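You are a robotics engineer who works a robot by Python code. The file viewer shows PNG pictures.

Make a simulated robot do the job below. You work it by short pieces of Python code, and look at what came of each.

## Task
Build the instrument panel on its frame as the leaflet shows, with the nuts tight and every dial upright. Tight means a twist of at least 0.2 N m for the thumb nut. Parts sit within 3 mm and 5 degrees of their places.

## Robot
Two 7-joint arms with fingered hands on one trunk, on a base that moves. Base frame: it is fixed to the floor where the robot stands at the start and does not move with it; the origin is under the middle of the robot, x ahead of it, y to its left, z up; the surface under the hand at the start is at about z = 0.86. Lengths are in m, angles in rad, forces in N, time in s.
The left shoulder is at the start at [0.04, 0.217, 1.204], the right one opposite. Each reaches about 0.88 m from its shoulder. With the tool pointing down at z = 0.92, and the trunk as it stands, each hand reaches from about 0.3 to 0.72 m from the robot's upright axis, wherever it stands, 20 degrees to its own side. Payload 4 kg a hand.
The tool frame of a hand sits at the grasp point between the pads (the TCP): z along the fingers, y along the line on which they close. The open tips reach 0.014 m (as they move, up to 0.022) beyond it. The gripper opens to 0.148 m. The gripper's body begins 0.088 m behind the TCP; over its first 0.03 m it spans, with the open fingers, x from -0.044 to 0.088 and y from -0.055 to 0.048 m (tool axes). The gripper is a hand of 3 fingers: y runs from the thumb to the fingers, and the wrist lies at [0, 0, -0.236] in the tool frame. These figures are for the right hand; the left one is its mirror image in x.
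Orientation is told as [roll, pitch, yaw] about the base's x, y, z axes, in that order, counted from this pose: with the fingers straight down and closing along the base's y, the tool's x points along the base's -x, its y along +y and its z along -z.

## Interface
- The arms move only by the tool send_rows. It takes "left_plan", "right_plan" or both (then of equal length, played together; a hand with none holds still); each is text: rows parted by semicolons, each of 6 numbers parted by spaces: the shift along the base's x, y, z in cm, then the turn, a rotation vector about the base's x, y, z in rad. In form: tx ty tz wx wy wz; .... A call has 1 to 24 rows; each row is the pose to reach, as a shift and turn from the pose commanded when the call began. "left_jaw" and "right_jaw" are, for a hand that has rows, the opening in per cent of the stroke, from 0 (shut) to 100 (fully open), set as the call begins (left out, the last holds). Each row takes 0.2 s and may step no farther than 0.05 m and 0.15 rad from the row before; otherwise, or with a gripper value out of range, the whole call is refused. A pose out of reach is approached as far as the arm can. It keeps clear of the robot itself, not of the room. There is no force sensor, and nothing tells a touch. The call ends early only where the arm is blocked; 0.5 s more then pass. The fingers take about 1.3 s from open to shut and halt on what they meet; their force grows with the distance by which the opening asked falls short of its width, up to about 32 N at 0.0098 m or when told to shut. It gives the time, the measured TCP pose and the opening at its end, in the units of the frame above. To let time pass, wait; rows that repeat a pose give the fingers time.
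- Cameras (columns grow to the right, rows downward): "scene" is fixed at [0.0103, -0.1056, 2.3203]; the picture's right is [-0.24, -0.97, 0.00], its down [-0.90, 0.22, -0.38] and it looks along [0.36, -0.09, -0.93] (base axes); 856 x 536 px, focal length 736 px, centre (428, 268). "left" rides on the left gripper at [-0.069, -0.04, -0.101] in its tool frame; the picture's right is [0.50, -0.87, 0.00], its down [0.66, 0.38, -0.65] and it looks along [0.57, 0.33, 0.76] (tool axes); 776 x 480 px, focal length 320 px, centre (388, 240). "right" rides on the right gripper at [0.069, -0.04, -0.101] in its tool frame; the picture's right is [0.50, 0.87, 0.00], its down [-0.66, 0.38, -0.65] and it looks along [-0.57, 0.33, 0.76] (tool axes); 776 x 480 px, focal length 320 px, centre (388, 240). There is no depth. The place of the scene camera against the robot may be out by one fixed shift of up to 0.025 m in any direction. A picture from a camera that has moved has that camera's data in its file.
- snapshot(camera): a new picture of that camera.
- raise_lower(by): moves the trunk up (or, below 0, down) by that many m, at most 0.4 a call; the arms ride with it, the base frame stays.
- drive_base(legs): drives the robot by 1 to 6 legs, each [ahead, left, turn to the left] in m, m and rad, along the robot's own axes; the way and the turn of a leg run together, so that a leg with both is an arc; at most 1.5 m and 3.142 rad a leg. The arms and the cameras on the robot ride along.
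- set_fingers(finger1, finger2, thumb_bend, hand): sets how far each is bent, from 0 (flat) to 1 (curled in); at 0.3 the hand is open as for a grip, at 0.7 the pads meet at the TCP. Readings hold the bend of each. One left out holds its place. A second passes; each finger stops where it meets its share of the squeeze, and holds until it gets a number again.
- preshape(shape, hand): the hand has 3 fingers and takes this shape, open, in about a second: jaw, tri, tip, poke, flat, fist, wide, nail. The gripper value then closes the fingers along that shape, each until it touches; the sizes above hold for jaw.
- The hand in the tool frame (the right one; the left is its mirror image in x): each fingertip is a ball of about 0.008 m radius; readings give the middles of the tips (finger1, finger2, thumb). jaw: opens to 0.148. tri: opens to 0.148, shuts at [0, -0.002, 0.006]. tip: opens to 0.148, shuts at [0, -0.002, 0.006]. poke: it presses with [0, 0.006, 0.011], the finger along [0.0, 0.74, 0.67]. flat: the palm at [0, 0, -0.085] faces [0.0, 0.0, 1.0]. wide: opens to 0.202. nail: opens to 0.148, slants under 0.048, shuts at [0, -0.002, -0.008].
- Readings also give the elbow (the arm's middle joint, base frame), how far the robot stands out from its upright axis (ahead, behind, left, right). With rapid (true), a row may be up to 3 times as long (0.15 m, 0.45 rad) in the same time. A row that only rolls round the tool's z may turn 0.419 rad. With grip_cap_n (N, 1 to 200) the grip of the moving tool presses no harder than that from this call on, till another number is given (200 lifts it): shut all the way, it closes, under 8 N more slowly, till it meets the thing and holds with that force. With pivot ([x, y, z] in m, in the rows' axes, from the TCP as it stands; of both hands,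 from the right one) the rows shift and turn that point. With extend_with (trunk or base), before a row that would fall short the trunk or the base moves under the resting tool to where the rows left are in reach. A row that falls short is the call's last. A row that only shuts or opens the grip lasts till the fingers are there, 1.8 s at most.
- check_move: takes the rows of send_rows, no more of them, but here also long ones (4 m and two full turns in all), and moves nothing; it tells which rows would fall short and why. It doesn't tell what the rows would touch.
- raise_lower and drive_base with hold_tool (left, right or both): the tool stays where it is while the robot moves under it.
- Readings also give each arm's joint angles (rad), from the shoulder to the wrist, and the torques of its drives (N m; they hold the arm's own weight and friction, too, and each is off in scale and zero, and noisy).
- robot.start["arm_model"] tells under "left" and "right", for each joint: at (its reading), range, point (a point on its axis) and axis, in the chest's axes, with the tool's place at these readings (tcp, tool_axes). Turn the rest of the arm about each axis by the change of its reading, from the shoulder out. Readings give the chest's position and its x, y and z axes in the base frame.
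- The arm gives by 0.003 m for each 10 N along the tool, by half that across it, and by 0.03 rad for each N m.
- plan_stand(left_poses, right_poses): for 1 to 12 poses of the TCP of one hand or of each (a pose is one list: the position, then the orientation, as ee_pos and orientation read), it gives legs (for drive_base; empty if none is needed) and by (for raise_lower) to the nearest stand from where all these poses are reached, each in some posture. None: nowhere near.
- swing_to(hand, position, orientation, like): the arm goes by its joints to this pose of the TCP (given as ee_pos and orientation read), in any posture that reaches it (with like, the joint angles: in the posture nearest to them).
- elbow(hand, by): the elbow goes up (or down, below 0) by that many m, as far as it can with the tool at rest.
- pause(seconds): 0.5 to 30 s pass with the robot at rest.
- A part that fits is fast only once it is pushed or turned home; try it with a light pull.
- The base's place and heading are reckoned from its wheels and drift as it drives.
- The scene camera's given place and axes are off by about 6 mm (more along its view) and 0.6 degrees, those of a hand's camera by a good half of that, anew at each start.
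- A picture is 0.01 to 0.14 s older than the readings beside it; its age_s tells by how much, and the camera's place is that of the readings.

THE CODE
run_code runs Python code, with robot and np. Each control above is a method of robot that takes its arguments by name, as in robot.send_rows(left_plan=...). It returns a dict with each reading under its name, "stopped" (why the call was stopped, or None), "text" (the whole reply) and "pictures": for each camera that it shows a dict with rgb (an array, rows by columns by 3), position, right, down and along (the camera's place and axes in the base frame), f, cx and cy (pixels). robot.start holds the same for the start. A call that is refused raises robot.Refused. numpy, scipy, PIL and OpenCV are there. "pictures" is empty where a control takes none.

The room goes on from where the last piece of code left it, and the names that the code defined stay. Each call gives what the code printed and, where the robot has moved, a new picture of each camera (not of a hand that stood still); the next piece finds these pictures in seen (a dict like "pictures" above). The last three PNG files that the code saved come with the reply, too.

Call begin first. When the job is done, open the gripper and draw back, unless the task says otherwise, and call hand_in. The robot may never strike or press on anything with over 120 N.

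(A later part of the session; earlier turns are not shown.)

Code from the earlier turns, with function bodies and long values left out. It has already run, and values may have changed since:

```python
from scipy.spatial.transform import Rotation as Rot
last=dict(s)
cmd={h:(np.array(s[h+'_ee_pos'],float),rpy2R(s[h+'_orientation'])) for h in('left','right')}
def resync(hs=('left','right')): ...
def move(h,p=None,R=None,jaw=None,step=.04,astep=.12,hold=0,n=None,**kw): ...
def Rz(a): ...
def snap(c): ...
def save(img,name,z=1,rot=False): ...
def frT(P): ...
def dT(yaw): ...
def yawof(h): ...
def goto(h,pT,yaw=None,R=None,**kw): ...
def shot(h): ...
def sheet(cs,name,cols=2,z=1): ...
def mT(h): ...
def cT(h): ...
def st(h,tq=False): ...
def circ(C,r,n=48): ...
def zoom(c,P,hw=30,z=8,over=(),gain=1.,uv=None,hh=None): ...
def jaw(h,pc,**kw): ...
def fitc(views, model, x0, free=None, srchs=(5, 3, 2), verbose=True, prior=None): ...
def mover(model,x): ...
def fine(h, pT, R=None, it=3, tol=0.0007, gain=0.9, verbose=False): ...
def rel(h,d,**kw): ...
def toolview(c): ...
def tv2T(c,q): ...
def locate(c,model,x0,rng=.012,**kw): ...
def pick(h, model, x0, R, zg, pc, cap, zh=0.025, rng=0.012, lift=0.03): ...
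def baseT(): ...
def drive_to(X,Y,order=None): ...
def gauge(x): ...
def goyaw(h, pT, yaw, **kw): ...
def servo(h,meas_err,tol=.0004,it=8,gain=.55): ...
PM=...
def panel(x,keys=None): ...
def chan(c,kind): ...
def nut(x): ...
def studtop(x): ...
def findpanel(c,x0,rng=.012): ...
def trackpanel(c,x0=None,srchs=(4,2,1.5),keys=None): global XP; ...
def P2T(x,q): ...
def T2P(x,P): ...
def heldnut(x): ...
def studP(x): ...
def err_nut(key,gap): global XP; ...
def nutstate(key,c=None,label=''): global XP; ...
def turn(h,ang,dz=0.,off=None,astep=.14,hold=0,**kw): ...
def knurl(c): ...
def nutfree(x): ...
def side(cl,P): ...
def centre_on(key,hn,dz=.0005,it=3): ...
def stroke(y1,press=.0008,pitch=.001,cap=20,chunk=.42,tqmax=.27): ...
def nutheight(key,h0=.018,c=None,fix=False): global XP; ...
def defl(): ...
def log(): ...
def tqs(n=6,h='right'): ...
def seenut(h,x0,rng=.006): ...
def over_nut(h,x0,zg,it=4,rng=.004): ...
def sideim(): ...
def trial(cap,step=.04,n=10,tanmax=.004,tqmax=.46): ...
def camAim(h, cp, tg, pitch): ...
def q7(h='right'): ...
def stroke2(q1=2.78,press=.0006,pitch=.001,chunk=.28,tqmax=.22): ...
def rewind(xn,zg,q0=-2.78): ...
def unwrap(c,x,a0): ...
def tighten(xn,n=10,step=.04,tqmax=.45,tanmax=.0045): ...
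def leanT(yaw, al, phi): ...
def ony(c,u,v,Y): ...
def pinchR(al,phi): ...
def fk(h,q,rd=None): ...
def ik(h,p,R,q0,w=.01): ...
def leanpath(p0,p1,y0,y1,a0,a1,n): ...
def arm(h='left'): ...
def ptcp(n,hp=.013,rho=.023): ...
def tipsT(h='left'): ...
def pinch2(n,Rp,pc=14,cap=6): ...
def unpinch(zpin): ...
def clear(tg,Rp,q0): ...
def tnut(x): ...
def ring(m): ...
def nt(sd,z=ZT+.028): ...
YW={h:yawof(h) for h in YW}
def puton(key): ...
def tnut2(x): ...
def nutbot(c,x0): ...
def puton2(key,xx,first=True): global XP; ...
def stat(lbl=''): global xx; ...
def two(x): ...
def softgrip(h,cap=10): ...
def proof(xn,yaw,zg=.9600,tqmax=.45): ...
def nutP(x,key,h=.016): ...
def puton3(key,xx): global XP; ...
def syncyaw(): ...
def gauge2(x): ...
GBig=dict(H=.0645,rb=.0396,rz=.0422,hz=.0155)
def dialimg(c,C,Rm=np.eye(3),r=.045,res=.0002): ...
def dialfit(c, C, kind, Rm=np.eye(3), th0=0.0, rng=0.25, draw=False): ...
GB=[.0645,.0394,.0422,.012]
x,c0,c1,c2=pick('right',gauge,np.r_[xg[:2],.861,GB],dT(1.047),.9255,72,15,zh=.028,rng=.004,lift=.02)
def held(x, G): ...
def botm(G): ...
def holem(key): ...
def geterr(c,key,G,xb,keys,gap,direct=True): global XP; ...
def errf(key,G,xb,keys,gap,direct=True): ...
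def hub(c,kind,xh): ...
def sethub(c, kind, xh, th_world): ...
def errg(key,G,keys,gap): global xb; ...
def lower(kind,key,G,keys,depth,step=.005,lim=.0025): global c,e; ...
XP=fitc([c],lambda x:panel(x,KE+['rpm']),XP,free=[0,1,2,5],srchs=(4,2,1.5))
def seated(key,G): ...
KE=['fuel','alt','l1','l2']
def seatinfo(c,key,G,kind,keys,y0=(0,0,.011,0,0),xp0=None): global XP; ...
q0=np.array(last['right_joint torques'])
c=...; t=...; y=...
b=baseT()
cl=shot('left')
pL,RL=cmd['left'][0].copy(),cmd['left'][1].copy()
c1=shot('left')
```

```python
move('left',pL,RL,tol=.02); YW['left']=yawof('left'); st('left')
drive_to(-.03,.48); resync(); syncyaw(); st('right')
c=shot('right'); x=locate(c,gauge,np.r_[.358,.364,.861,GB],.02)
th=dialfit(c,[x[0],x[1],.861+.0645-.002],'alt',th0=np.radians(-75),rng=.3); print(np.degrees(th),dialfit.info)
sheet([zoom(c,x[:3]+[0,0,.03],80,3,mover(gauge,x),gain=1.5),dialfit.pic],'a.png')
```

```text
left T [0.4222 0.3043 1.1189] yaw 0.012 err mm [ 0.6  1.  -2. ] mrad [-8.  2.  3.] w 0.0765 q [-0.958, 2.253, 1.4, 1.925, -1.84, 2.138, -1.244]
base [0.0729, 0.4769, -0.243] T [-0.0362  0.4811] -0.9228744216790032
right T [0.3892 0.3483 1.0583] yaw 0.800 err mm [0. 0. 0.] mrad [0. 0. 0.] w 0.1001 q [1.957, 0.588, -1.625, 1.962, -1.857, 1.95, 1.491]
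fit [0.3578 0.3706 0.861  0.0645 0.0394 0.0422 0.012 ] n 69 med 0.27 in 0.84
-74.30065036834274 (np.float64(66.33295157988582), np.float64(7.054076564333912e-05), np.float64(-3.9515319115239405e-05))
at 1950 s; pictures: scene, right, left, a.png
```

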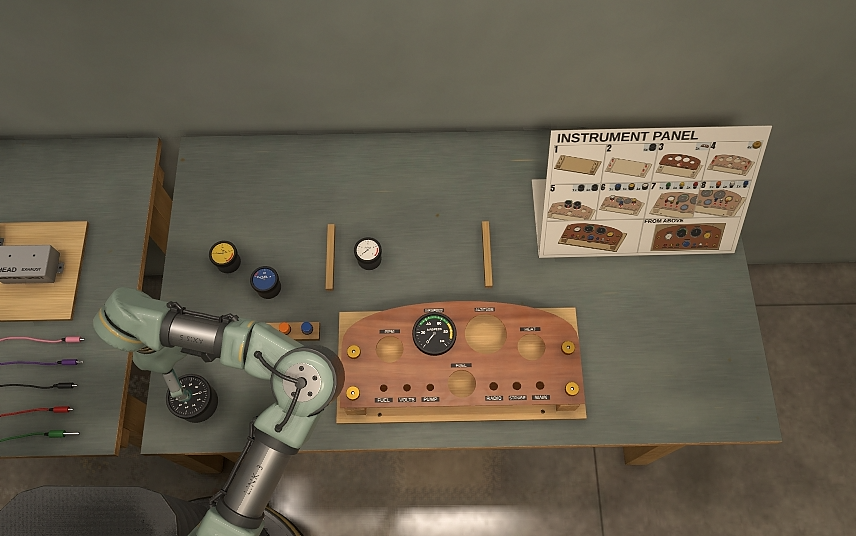

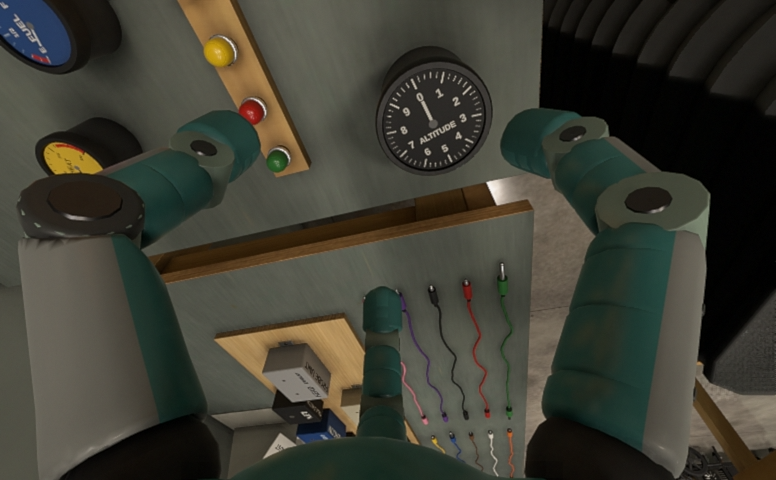

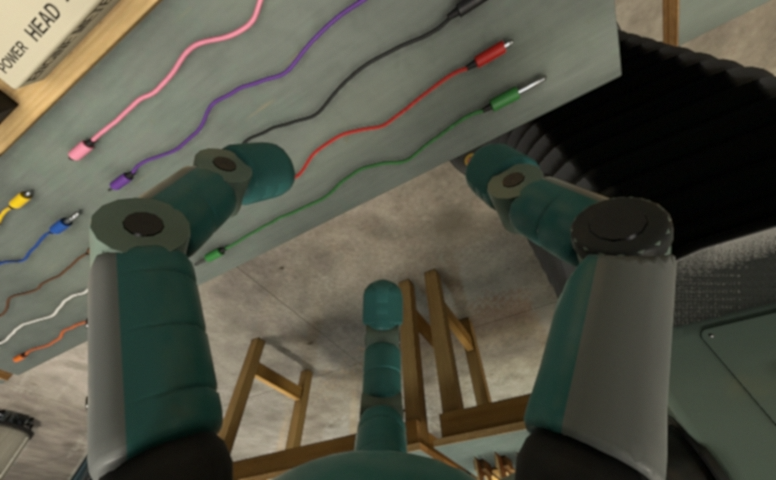

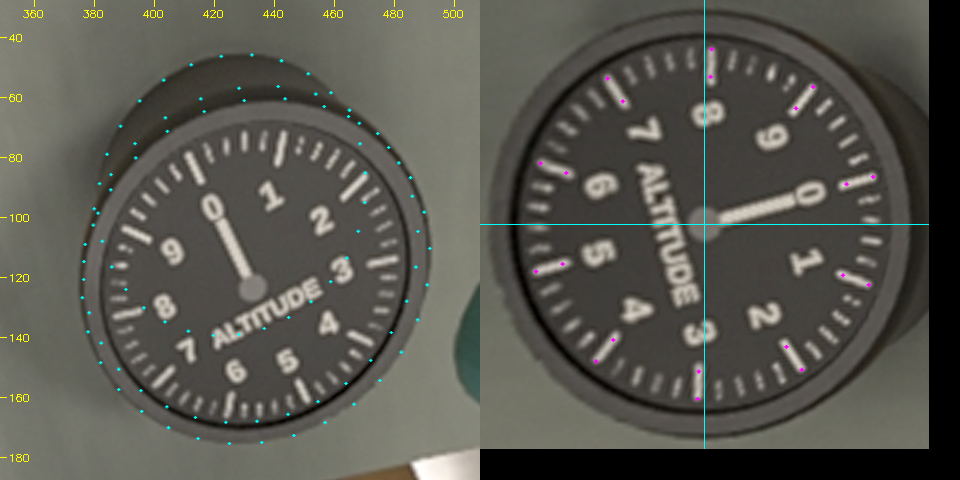

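```python
goyaw('right',[x[0],x[1],1.0],.8,jaw=72)
xa,c0,c1,c2=pick('right',gauge,x,dT(.8),.9245,72,15,zh=.028)
xh=fitc([toolview(c2)],lambda x:held(x,GBig),[0,0,-.001,0,0],free=[0,1,2]); print(defl())
```

```text
fit [0.359  0.3708 0.861  0.0645 0.0394 0.0422 0.012 ] n 68 med 0.29 in 0.90
fit [0.3578 0.3705 0.861  0.0645 0.0394 0.0422 0.012 ] n 68 med 0.22 in 0.90
fine [-0.5423  0.4983  0.2   ]
right w 0.0794 bend [0.49, 0.49, 0.48] tips [[0.0414, 0.0241, 0.0063], [-0.0412, 0.0238, 0.0062], [-0.0001, -0.0474, 0.0063]]
right w 0.0795 bend [0.49, 0.49, 0.48] tips [[0.0414, 0.0241, 0.0063], [-0.0412, 0.0238, 0.0062], [0.0002, -0.0493, 0.0066]]
fit [-0.     -0.0009  0.0017  0.      0.    ] n 58 med 0.20 in 0.91
(array([0.0479, 0.0476, 0.0493]), array([ 0.0002, -0.    ,  0.0002]), array([0.0063, 0.0062, 0.0066]))
at 1960 s; pictures: scene, right, pick.png
```

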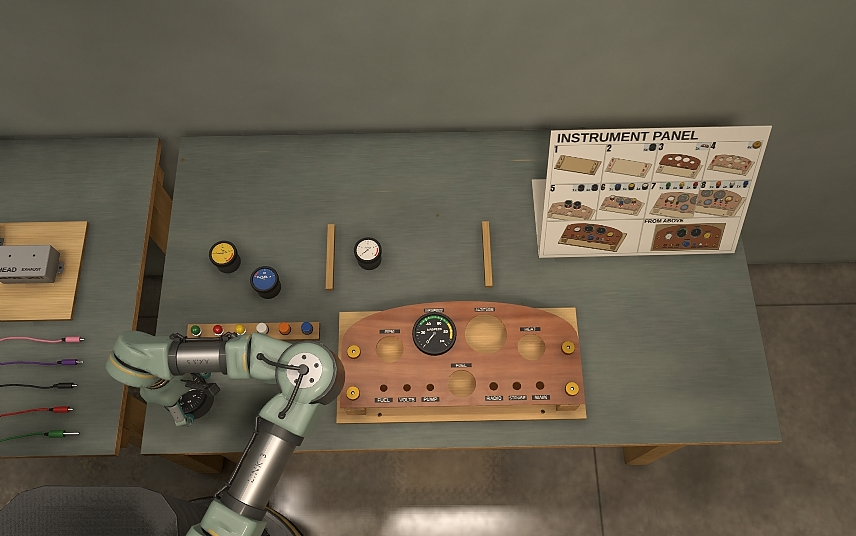

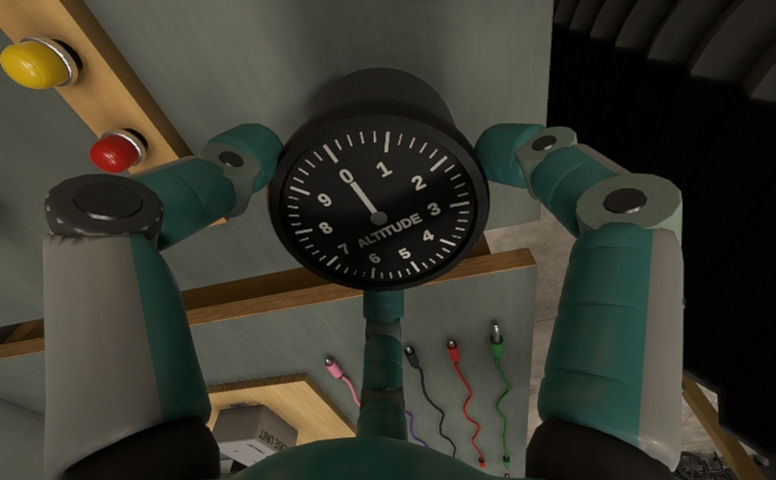

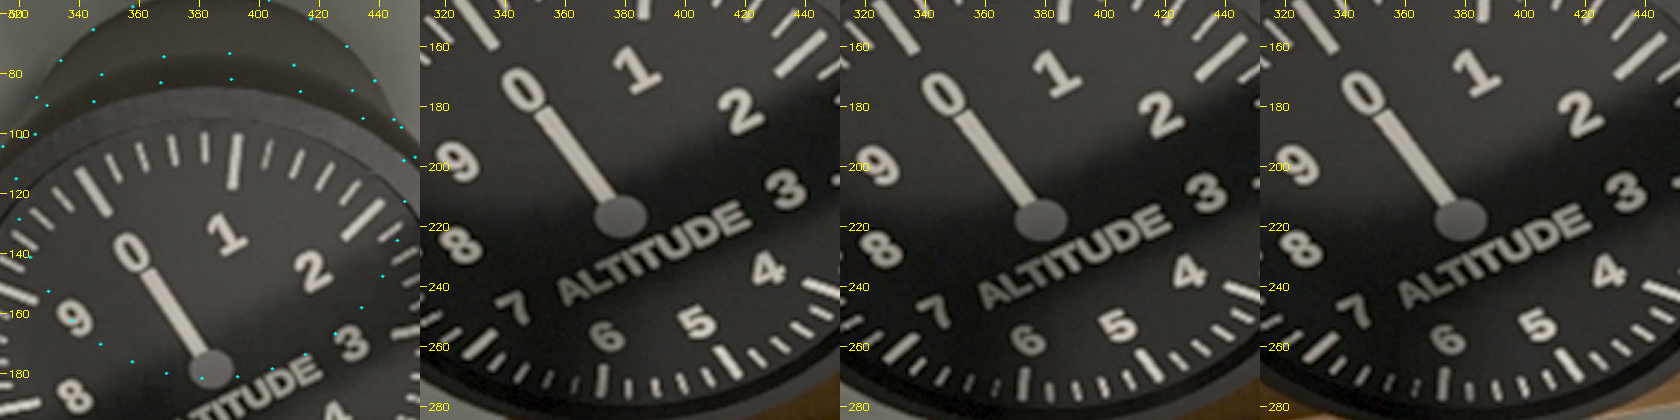

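```python
rel('right',[0,0,1.055-cT('right')[2]],step=.02)
b=baseT(); goyaw('right',[b[0]+.45,b[1]-.15,1.055],.8+np.radians(74.3)+.008,step=.02,astep=.1)
drive_to(0.0,-.055); resync(); syncyaw(); st('right')
c=shot('right'); xh=fitc([toolview(c)],lambda x:held(x,GBig),xh,free=[0,1,2])
KE=['fuel','l1','l2','l3','k1','rpm']
save(zoom(c,None,388,2,mover(lambda x:panel(x),XP),uv=(388,240),hh=240,gain=1.3),'a.png')
```

```text
base [-0.0081, -0.0652, -0.229] T [ 0.0068 -0.0654] -0.12073350849585163
right T [ 0.4554 -0.2151  1.0543] yaw 2.112 err mm [0. 0. 0.] mrad [0. 0. 0.] w 0.0794 q [2.009, 0.606, -1.74, 1.881, -1.805, 1.871, 0.096]
fit [ 0.     -0.001   0.0018  0.      0.    ] n 40 med 0.20 in 0.93
at 1969 s; pictures: scene, right, left, a.png
```

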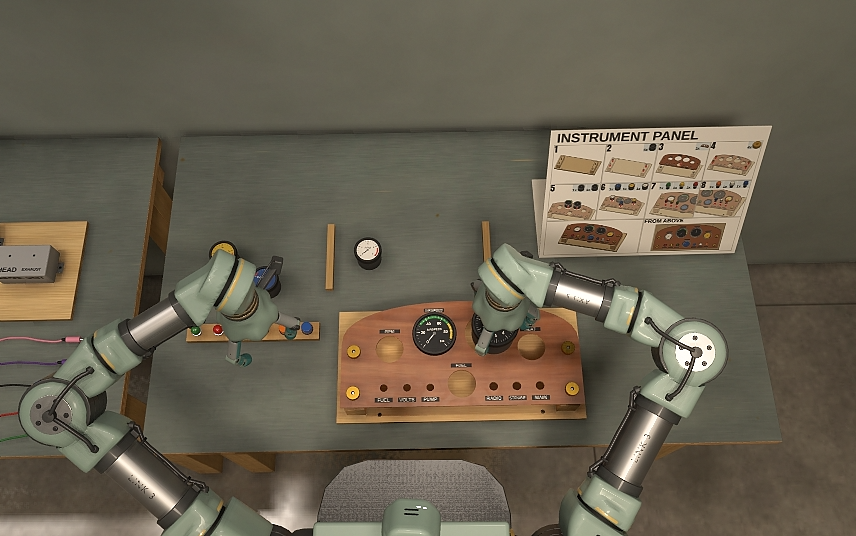

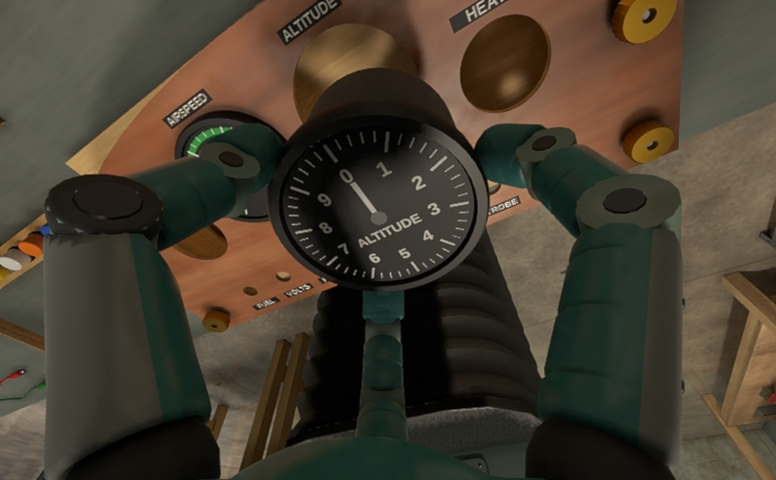

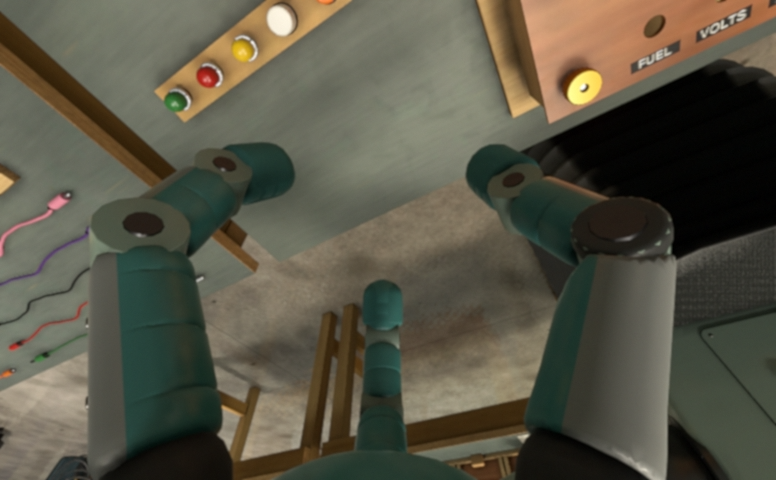

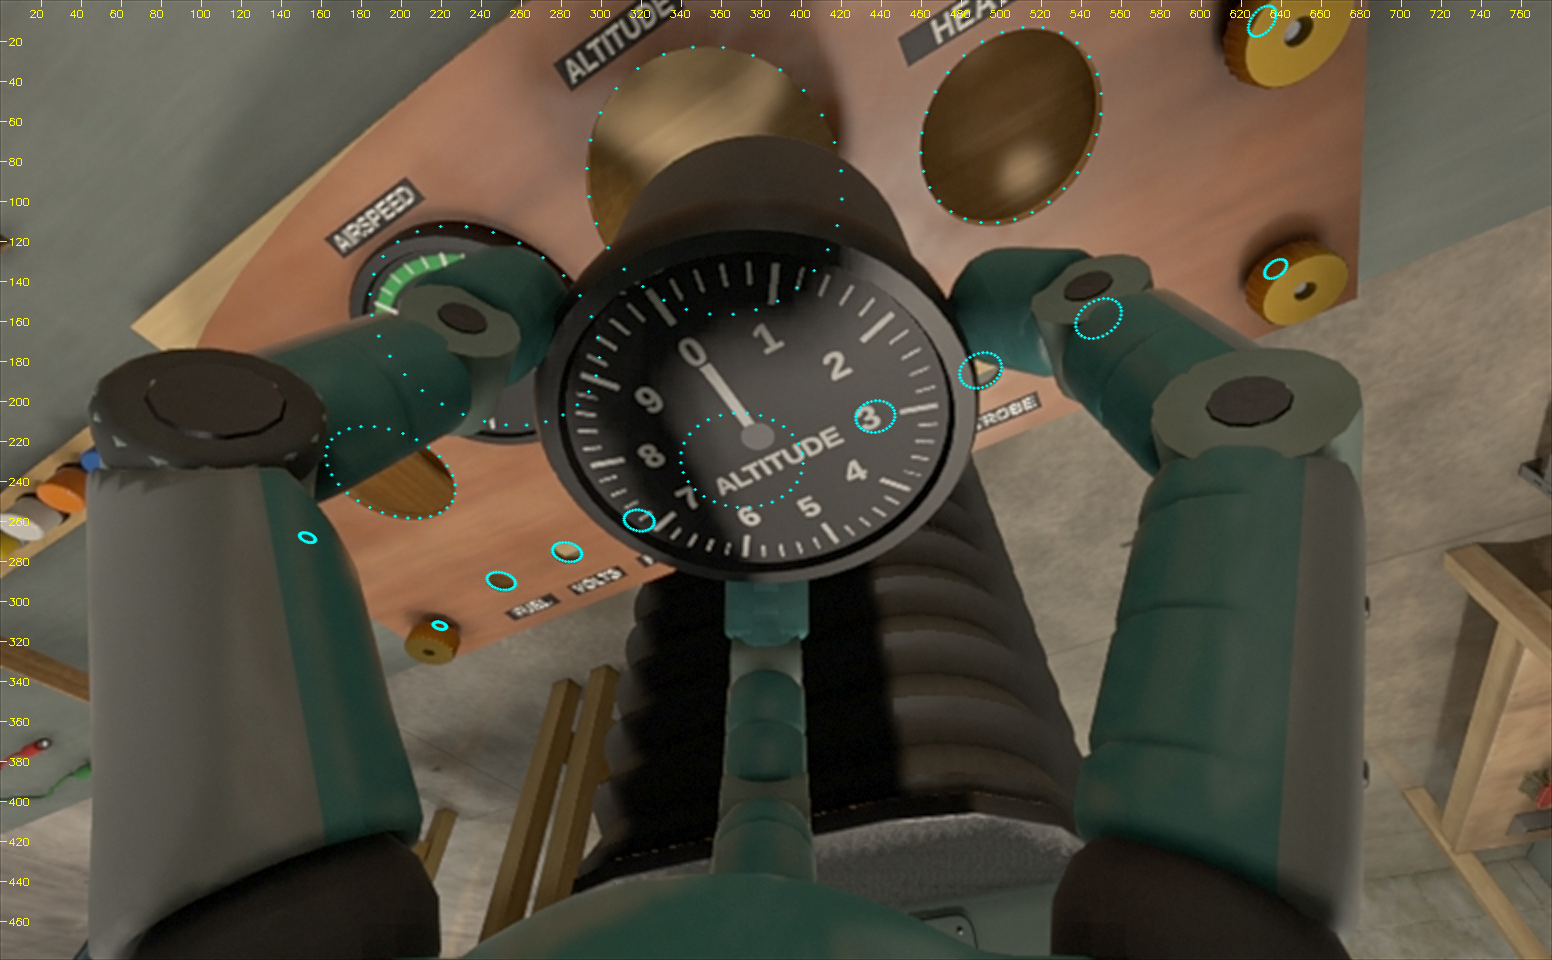

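```python
KE=['heat','l1','l2']
XP=fitc([c],lambda x:panel(x,KE),XP,free=[0,1,2,5],srchs=(4,2,1.5))
ho=P2T(XP,[*PM['alt'][:2],0]); goto('right',[ho[0],ho[1],1.022],R=dT(YW['right']),step=.015,hold=1); fine('right',[ho[0],ho[1],1.022],dT(YW['right']))
c=shot('right'); tv=toolview(c); xh=fitc([tv],lambda x:held(x,GBig),xh,free=[0,1,2]); xb=fitc([tv],botm(GBig),xh[:3]-[0,0,GBig['H']-.001],free=[0,1])
XP=fitc([c],lambda x:panel(x,KE),XP,free=[0,1,2,5],srchs=(4,2,1.5))
th=dialfit(c,tv2T(c,xh[:3]-[0,0,.002]),'alt',Rz(XP[5])); print(np.degrees(th),dialfit.info)
sheet([zoom(c,None,330,2,mover(lambda x:panel(x),XP),uv=(388,200),hh=200,gain=1.3)],'a.png',1); save(dialfit.pic,'b.png')
```

```text
fit [ 0.3572 -0.1563  0.9417  0.      0.      0.0073] n 81 med 0.09 in 0.99
fit [ 0.     -0.001   0.0016  0.      0.    ] n 52 med 0.24 in 0.94
fit [ 0.0003 -0.0012 -0.0619] n 11 med 0.16 in 1.00
fit [ 0.3575 -0.1567  0.9419  0.      0.      0.0066] n 79 med 0.06 in 0.99
0.7131696731752717 (np.float64(55.10839319380203), np.float64(-0.0001669630052129724), np.float64(0.0002536030596867562))
at 1972 s; pictures: scene, right, a.png, b.png
```

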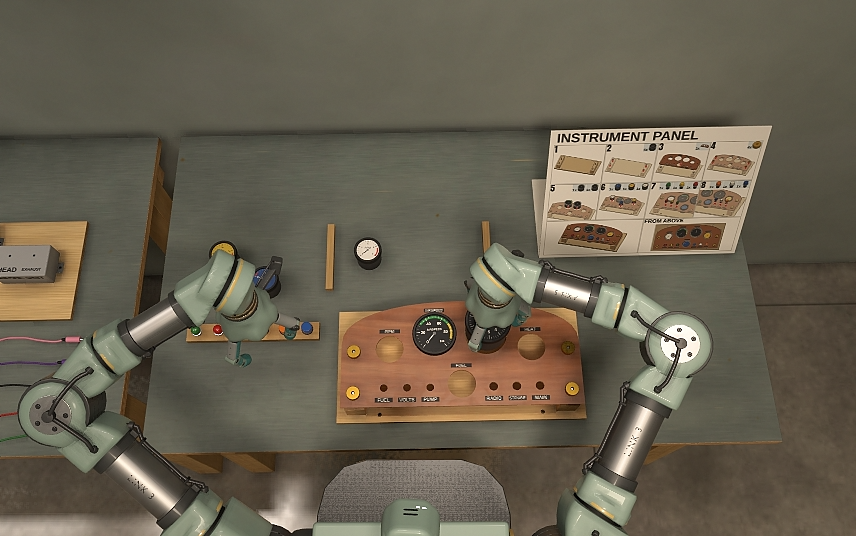

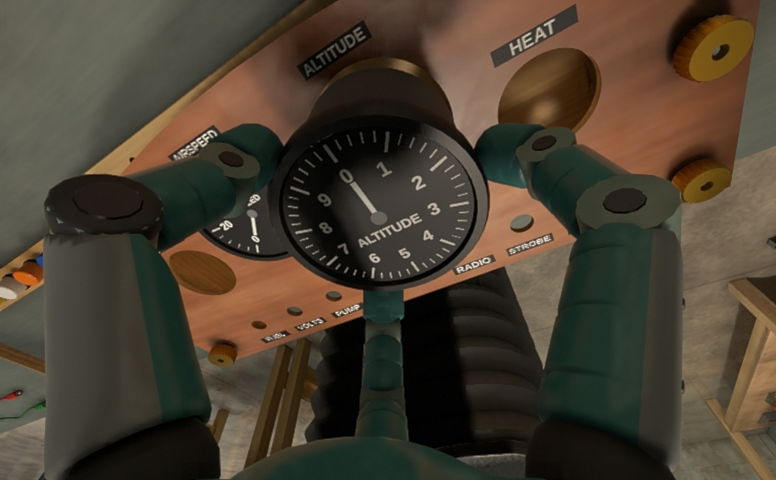

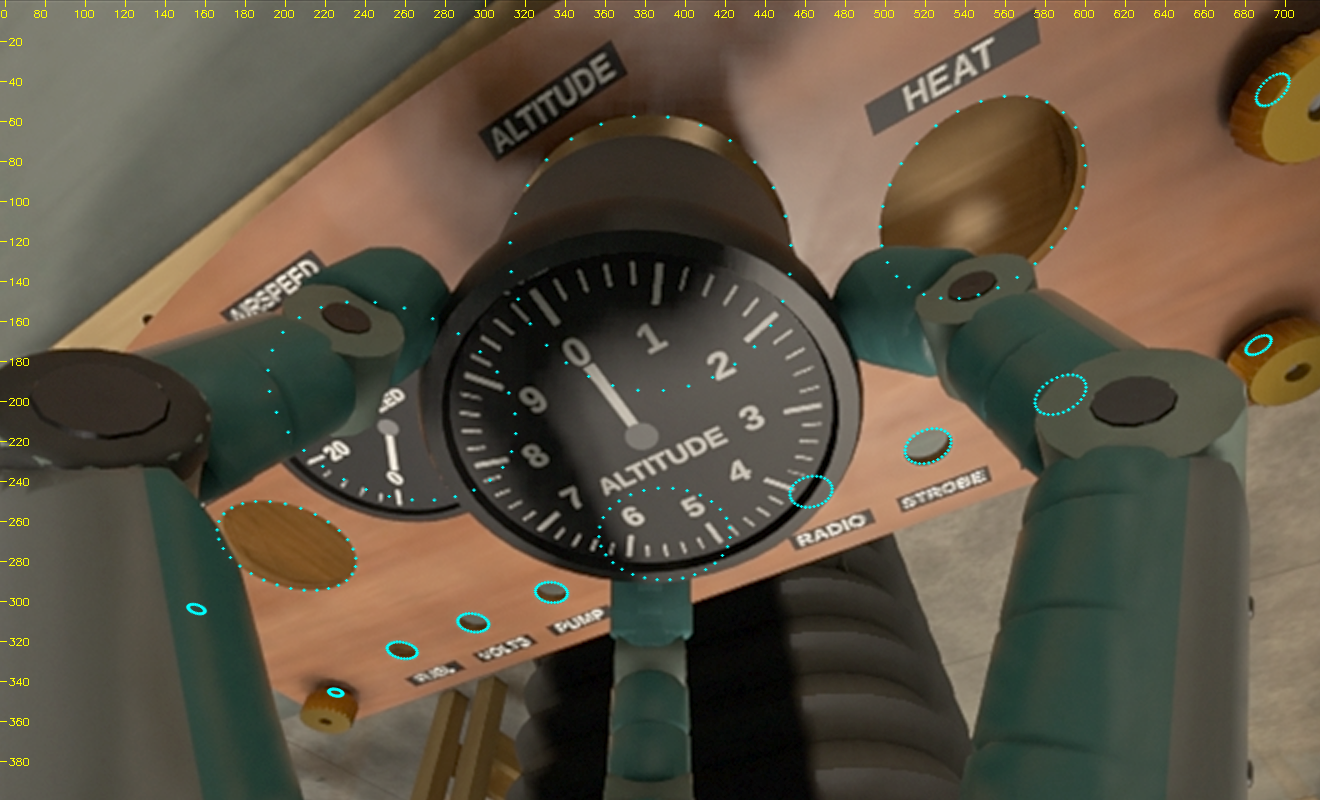

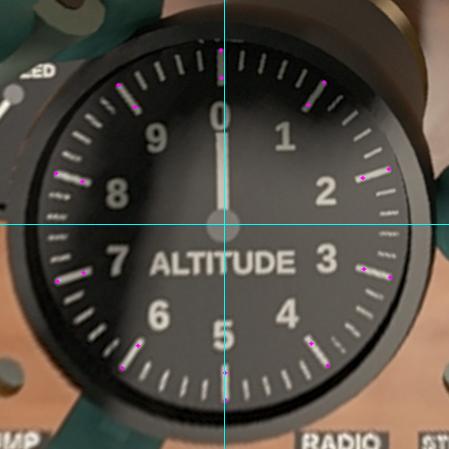

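```python
KE=['heat','l1','l2','l3','k2','rpm']
turn('right',-th,hold=1)
c,e=servo('right',errf('alt',GBig,xb,KE,.008))
ho,hd,B,_=geterr.v; errg.off=np.r_[(hd-ho)[:2]/2,0]
th=dialfit(c,tv2T(c,xh[:3]-[0,0,.002]),'alt',Rz(XP[5])); print(np.degrees(th)); print(sethub(c,'alt',xh,th))
c,e=servo('right',errg('alt',GBig,KE,.003))
save(zoom(c,None,110,6,mover(lambda x:panel(x,['alt']),XP)+[circ(tv2T(c,xb),GBig['rb'])],uv=(384,100),hh=60,gain=1.5),'a.png')
```

```text
hole [ 0.4725 -0.206   0.9416] direct-panel [ 0.1 -0.3] [169.     0.07   0.98]
  err mm [-0.58 -1.11 -9.24] z 1.0207
   hole [ 0.4723 -0.2053  0.9414] direct-panel [ 0.1 -0.2] [165.     0.05   0.98]
  err mm [-0.29 -0.76 -1.92] z 1.0132
   hole [ 0.4721 -0.2057  0.9419] direct-panel [ 0.1 -0.3] [167.     0.06   0.97]
  err mm [-0.61 -0.75 -0.39] z 1.0121
   hole [ 0.4726 -0.2043  0.9419] direct-panel [ 0.1 -0.3] [165.     0.06   0.98]
  err mm [ 0.05 -0.1  -0.11] z 1.0119
0.2180706545032994
[ 0.0003 -0.     -2.0927]
  err mm [ 0.04  0.05 -5.11] z 1.0119
  err mm [ 0.83 -0.45 -1.2 ] z 1.0078
  err mm [ 0.31  0.45 -1.13] z 1.0086
  err mm [-0.13  0.11 -1.26] z 1.0087
at 1977 s; pictures: scene, right, a.png
```

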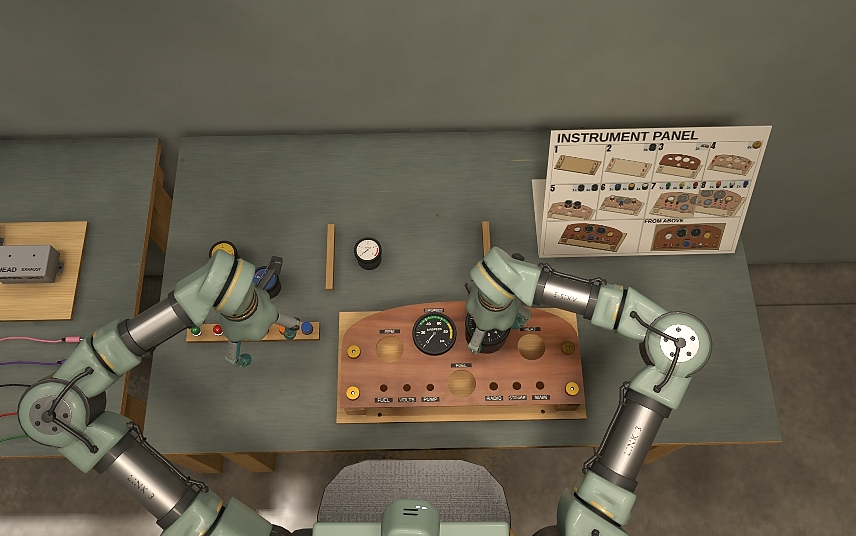

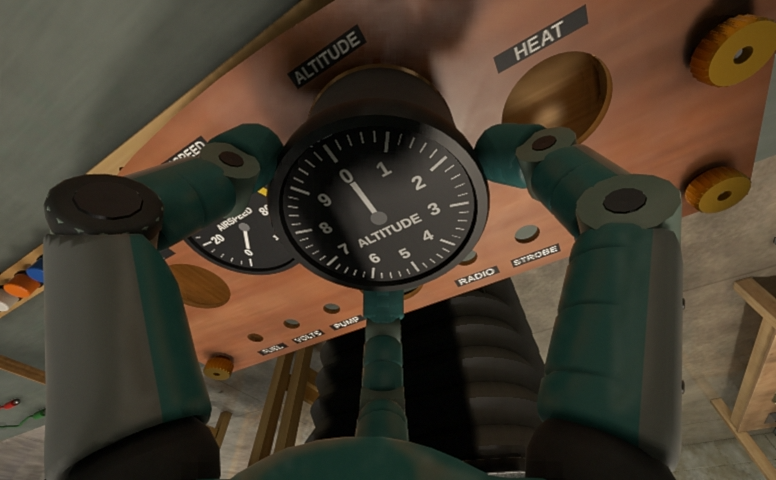

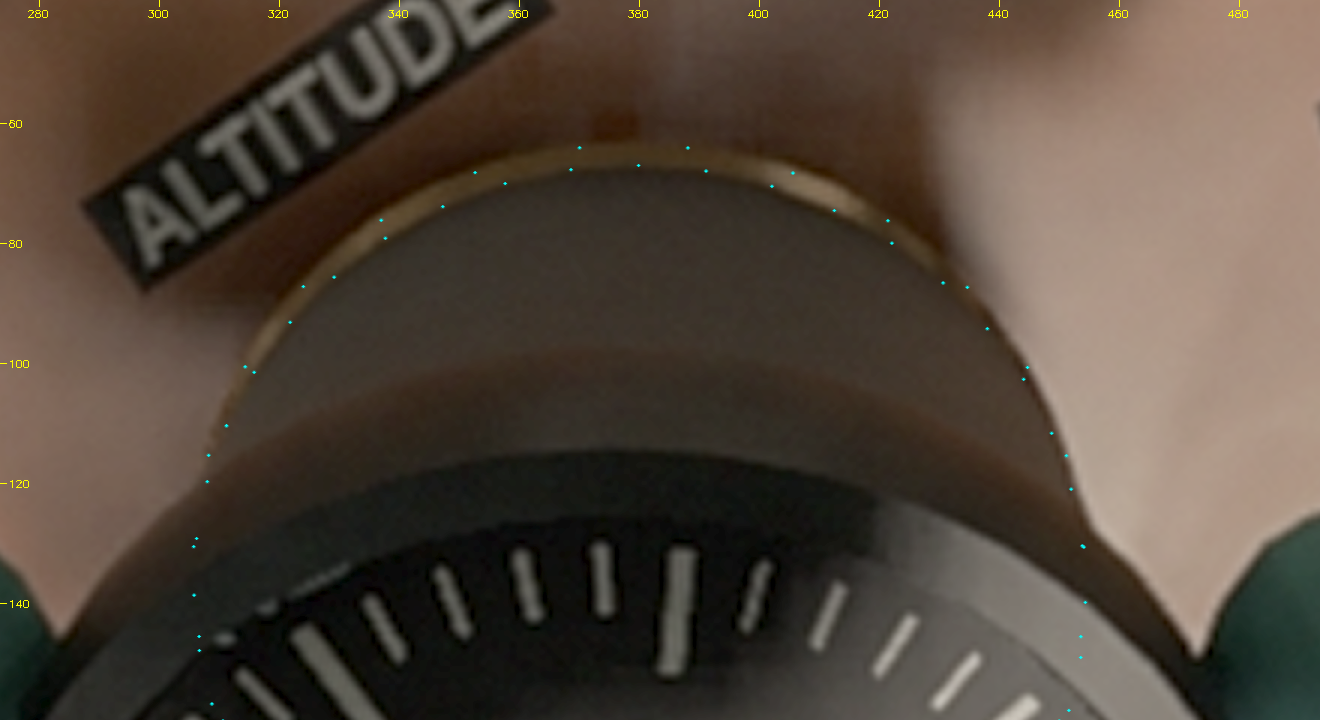

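```python
ok=lower('alt','alt',GBig,KE,.006,step=.0018,lim=.0015); print(ok)
save(zoom(c,None,110,6,mover(lambda x:panel(x,['alt']),XP)+[circ(tv2T(c,xb),GBig['rb'])],uv=(384,100),hh=60,gain=1.5),'a.png')
```

```text
z 1.0053 e [ 0.3  0.1 -1.9] hub [-0. -0.  0.] ez 0.4 w 0.0794 rad [47.9 47.6 49.3] tipz [6.3 6.2 6.6]
z 1.0030 e [0.2 0.5 0.1] hub [-0. -0.  0.] ez -0.1 w 0.0794 rad [47.9 47.6 49.3] tipz [6.3 6.2 6.6]
z 1.0015 e [0.8 0.1 2.3] hub [-0.1 -0.5  1.1] ez 0.2 w 0.0767 rad [45.3 46.3 47. ] tipz [5.2 5.6 5.4]
z 0.9995 e [-0.4 -0.3  3.3] hub [-0.2 -0.6  2.8] ez -0.0 w 0.0738 rad [43.9 43.7 45.7] tipz [5.8 5.6 5.2]
z 0.9977 e [-0.1  0.   5.2] hub [-0.8 -1.  17.7] ez -0.0 w 0.0736 rad [42.7 43.7 45.7] tipz [4.8 5.6 5.2]
z 0.9972 e [ 0.5 -0.3  5.9] hub [-0.8 -1.  12.7] ez 0.2 w 0.0731 rad [42.7 43.7 46.5] tipz [4.8 5.6 6.1]
True
at 1980 s; pictures: scene, right, a.png
```

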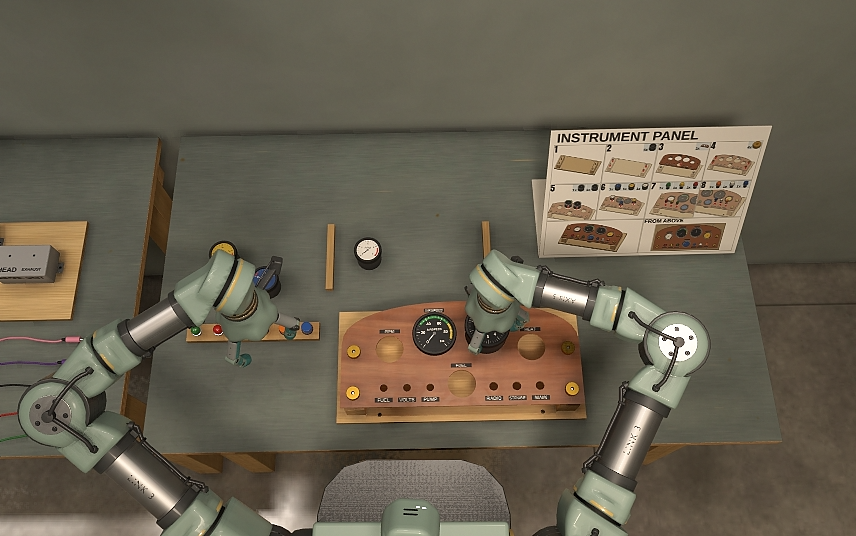

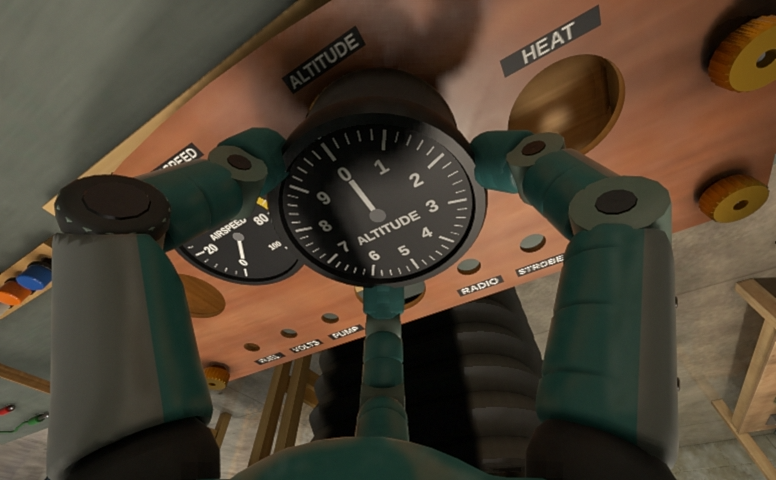

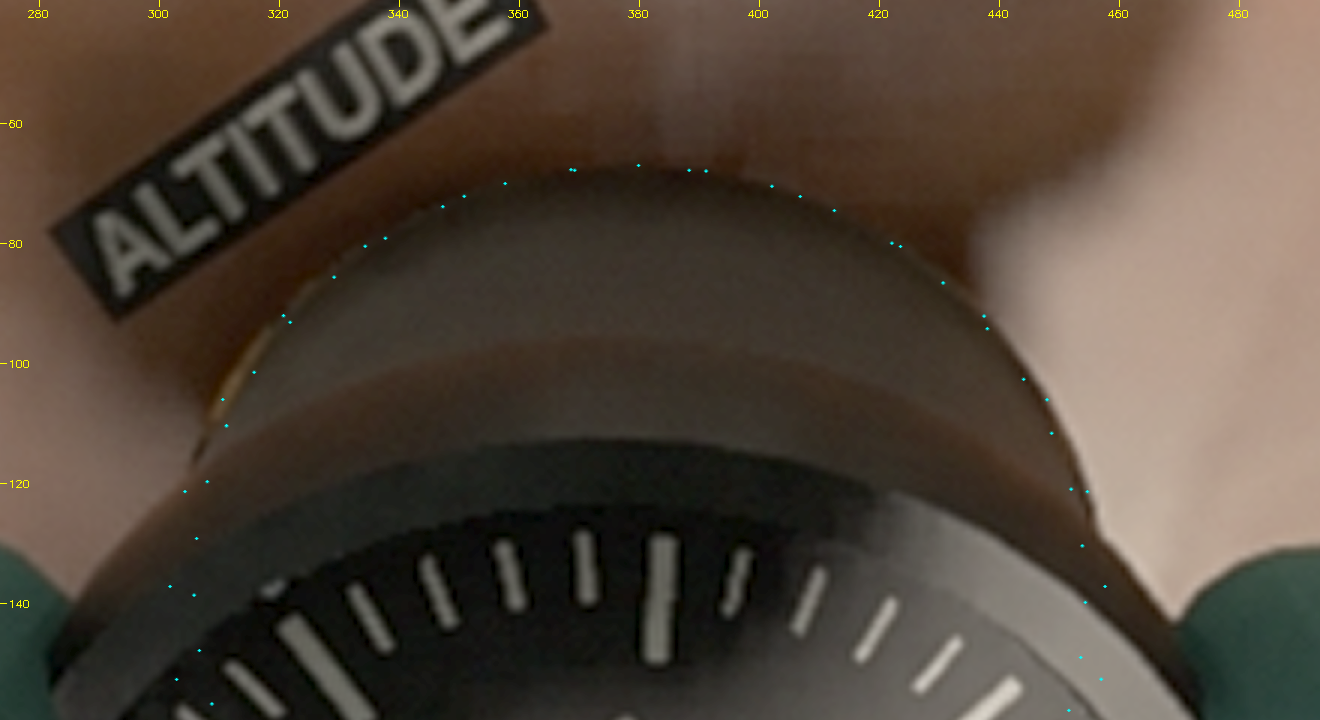

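```python
cn=shot('right'); tv=toolview(cn)
x2=fitc([tv],lambda x:held(x,GBig)[:1],xh,free=[0,1,2])
print(last['right_fingertips'],last['right_bend'],last['right_joint torques'])
sheet([zoom(c2,None,160,3,uv=(382,200),hh=140,gain=1.6),zoom(cn,None,160,3,uv=(382,200),hh=140,gain=1.6)],'a.png',2,.95)
sc=snap('scene'); save(zoom(sc,[.472,-.206,1.0],60,7,gain=1.5),'b.png')
```

```text
fit [-0.0003 -0.0017  0.0004  0.      0.    ] n 34 med 0.22 in 0.85
[[0.0364, 0.0224, 0.0048], [-0.038, 0.0215, 0.0056], [-0.0005, -0.0465, 0.0061]] [0.51, 0.51, 0.5] [14.06, -1.51, 7.89, -0.38, -0.01, -0.25, 0.1]
at 1980 s; pictures: a.png, b.png
```

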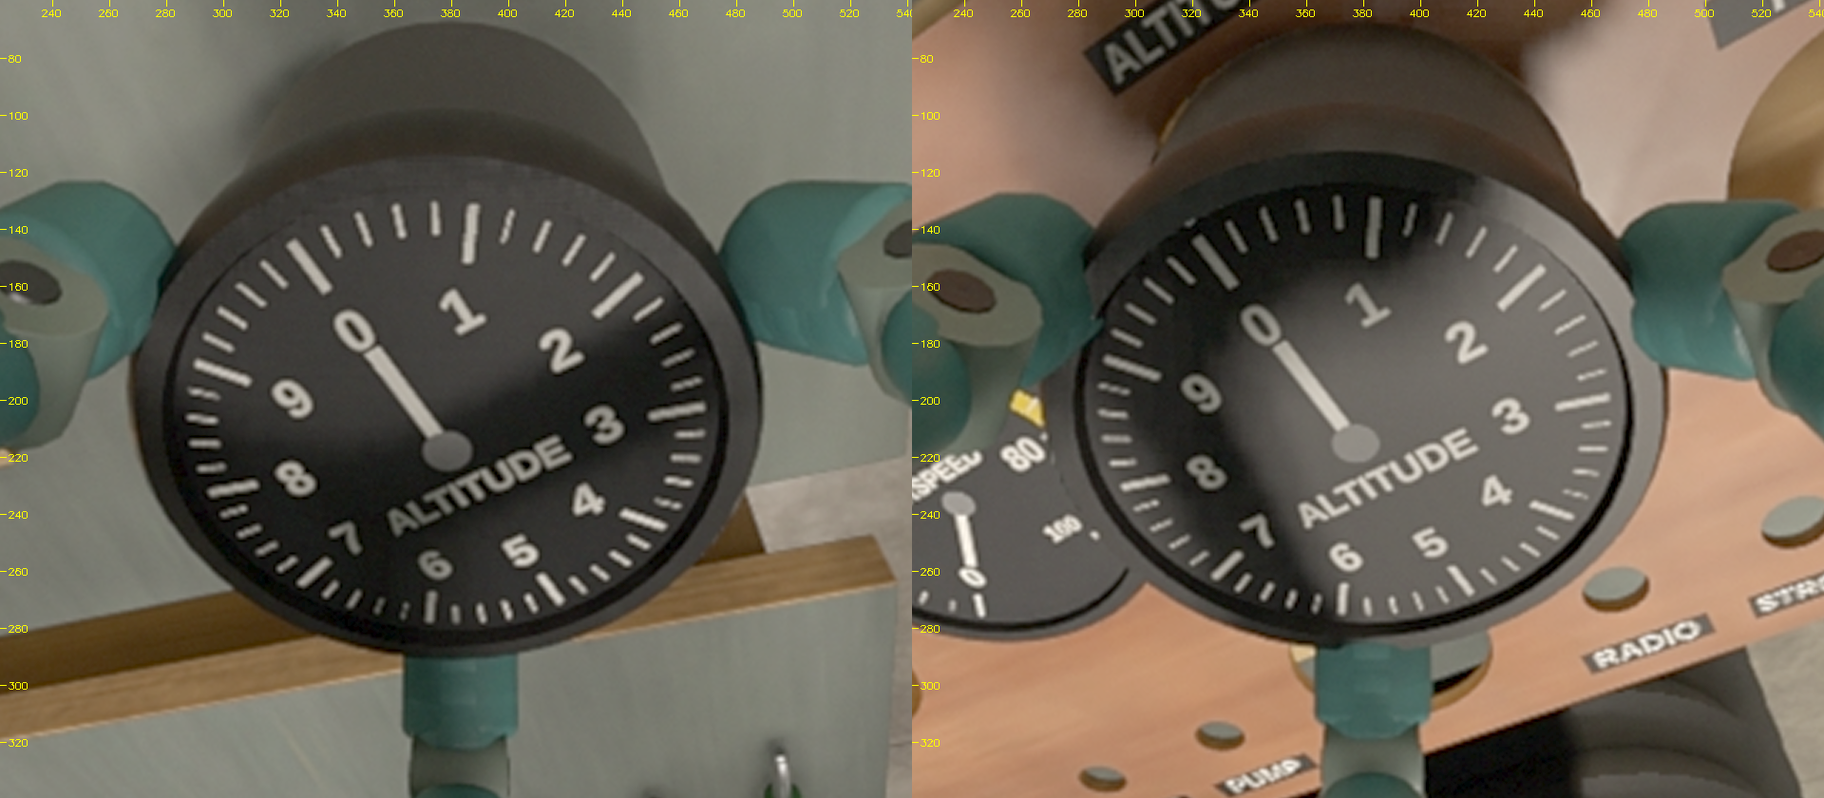

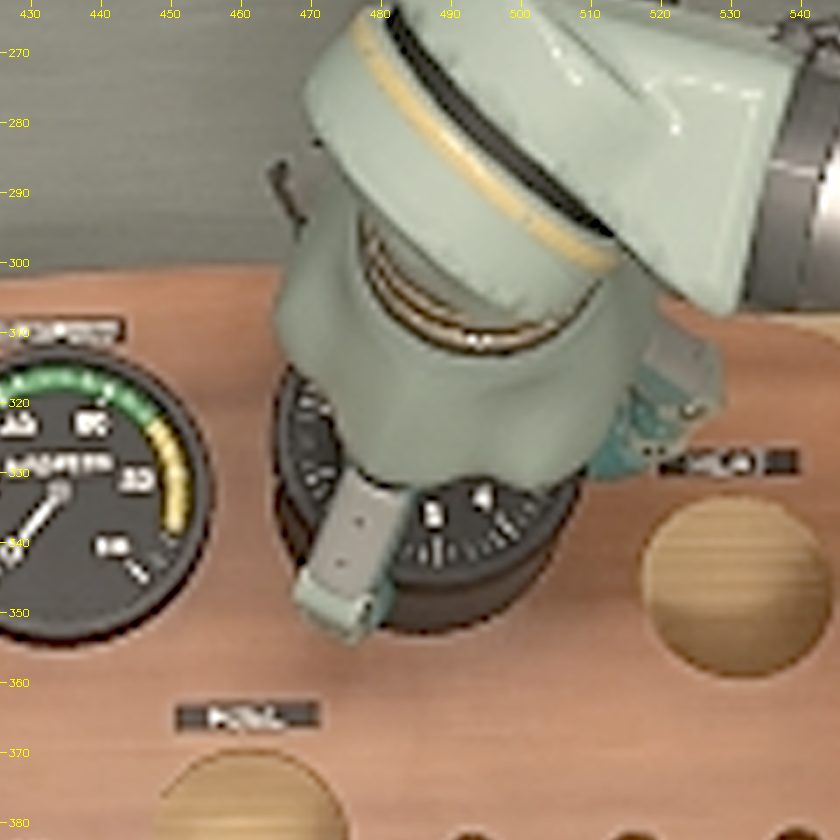

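```python
ok=lower('alt','alt',GBig,KE,.036,step=.005,lim=.0025); print(ok)
def dialnow(kind,G):
    global c,xh2
    c=shot('right'); tv=toolview(c); xh2=fitc([tv],lambda x:held(x,G)[:1],xh2,free=[0,1,2])
    th=dialfit(c,tv2T(c,xh2[:3]-[0,0,.002]),kind,Rz(XP[5])); print('dial deg %.2f'%np.degrees(th),np.round(dialfit.info,4),'top over panel %.1f'%((tv2T(c,xh2[:3])[2]-XP[2])*1e3)); return th
xh2=x2; th=dialnow('alt',GBig); save(dialfit.pic,'b.png')
```

```text
z 0.9929 e [-0.1  0.3 11.1] hub [ 0. -0. -0.] ez 0.9 w 0.0731 rad [42.7 43.7 46.5] tipz [4.8 5.6 6.1]
z 0.9870 e [-0.6  0.2 16.1] hub [-0.3 -0.3  2.3] ez 0.0 w 0.0728 rad [44.  43.7 46.5] tipz [6.1 5.6 6.1]
z 0.9824 e [-0.1 -0.5 21. ] hub [-0.7 -0.6  8.9] ez 0.4 w 0.0729 rad [43.  43.1 46.5] tipz [6.6 5.2 6.1]
z 0.9774 e [-0.3 -0.3 26.2] hub [-0.8 -0.6 11.9] ez 0.4 w 0.0729 rad [43.  43.1 46.5] tipz [6.6 5.2 6.1]
z 0.9724 e [-0.4  0.6 31.2] hub [-0.7 -0.7  9.6] ez 0.4 w 0.0729 rad [43.  43.1 46.5] tipz [6.6 5.2 6.1]
z 0.9666 e [-0.1  0.2 36.4] hub [-0.7 -0.8  9.7] ez -0.6 w 0.0729 rad [43.  43.1 46.5] tipz [6.6 5.2 6.1]
True
fit [-0.0006 -0.0024 -0.0003  0.      0.    ] n 29 med 0.13 in 0.93
dial deg 1.46 [53.685  -0.0005  0.0004] top over panel 25.2
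at 1986 s; pictures: scene, right, b.png
```

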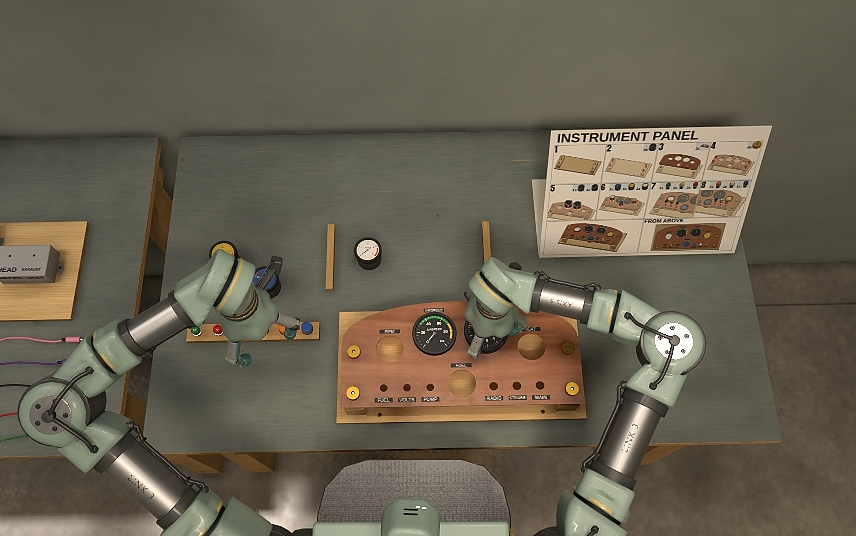

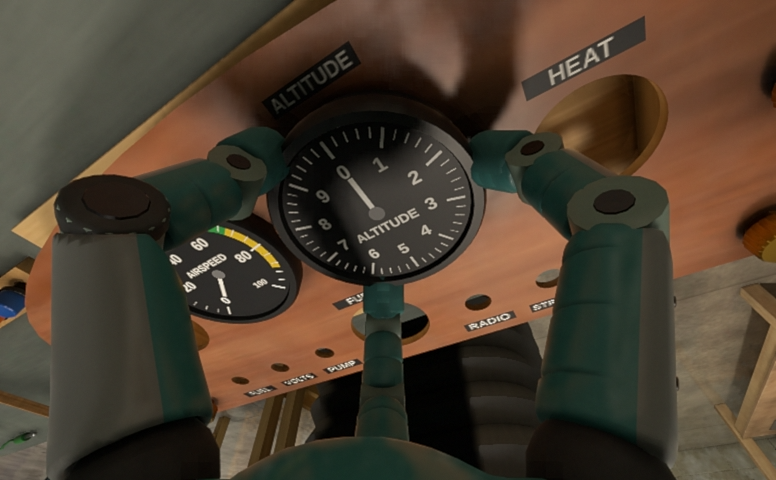

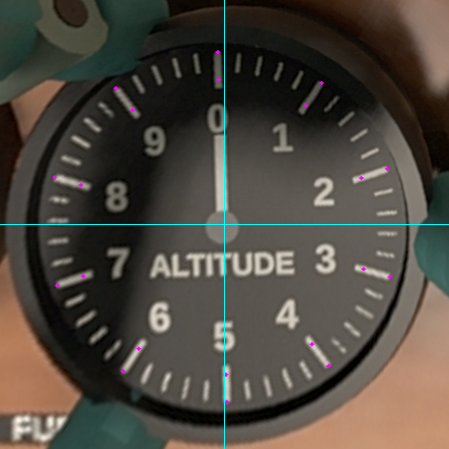

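```python
turn('right',-th,hold=2); XP=fitc([shot('right')],lambda x:panel(x,KE),XP,free=[0,1,2,5],srchs=(4,2,1.5)); th=dialnow('alt',GBig)
if abs(th)>.008: turn('right',-th,hold=2); th=dialnow('alt',GBig)
for k in range(3):
    rel('right',[0,0,-.0033],step=.002,hold=1); log(); print('z',mT('right')[0][2],last['right_joint torques']); 
    XP=fitc([shot('right')],lambda x:panel(x,KE),XP,free=[0,1,2,5],srchs=(4,2,1.5)); th=dialnow('alt',GBig)
save(dialfit.pic,'b.png')
```

```text
fit [ 0.3569 -0.1572  0.9414  0.      0.      0.0111] n 145 med 0.10 in 0.95
fit [-0.0006 -0.0024 -0.0003  0.      0.    ] n 29 med 0.13 in 0.97
dial deg -0.14 [48.5814 -0.0005  0.0005] top over panel 24.9
yaw 2.07 tq7 0.04 w 0.0729 rad [43.  43.6 46.5] tan [ 1.1 -0.1 -0.5] z [6.6 5.8 6.1] err [ 0.1 -0.2  1.2] yawerr 0.006
z 0.9651 [14.34, -0.41, 7.81, -0.28, -0.08, -0.28, 0.04]
fit [ 0.357  -0.1566  0.942   0.      0.      0.0101] n 144 med 0.10 in 0.98
fit [-0.0006 -0.0024 -0.0006  0.      0.    ] n 30 med 0.13 in 0.93
dial deg 0.02 [53.0766 -0.0006  0.0005] top over panel 22.6
yaw 2.07 tq7 0.10 w 0.0729 rad [43.  43.6 46.5] tan [ 1.1 -0.1 -0.5] z [6.6 5.8 6.1] err [ 0.2 -0.2  0.5] yawerr 0.006
z 0.9611 [14.27, -1.44, 7.79, -0.34, -0.19, -0.47, 0.1]
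fit [ 0.3572 -0.1571  0.9416  0.      0.      0.0105] n 141 med 0.10 in 0.96
fit [-0.0004 -0.0024 -0.0006  0.      0.    ] n 34 med 0.15 in 0.91
dial deg -0.21 [53.4515 -0.0005  0.0005] top over panel 18.9
yaw 2.07 tq7 0.10 w 0.0729 rad [43.  42.8 46.5] tan [ 1.1  0.7 -0.5] z [6.6 6.  6.1] err [-0.4 -0.1  0.4] yawerr 0.006
z 0.9577 [14.68, -1.17, 7.95, -0.49, -0.02, -0.25, 0.1]
fit [ 0.3566 -0.1565  0.9421  0.      0.      0.0102] n 139 med 0.09 in 0.99
fit [-0.0003 -0.0024 -0.0008  0.      0.    ] n 34 med 0.14 in 0.94
dial deg -0.19 [55.1459 -0.0005  0.0005] top over panel 14.9
at 1989 s; pictures: scene, right, b.png
```

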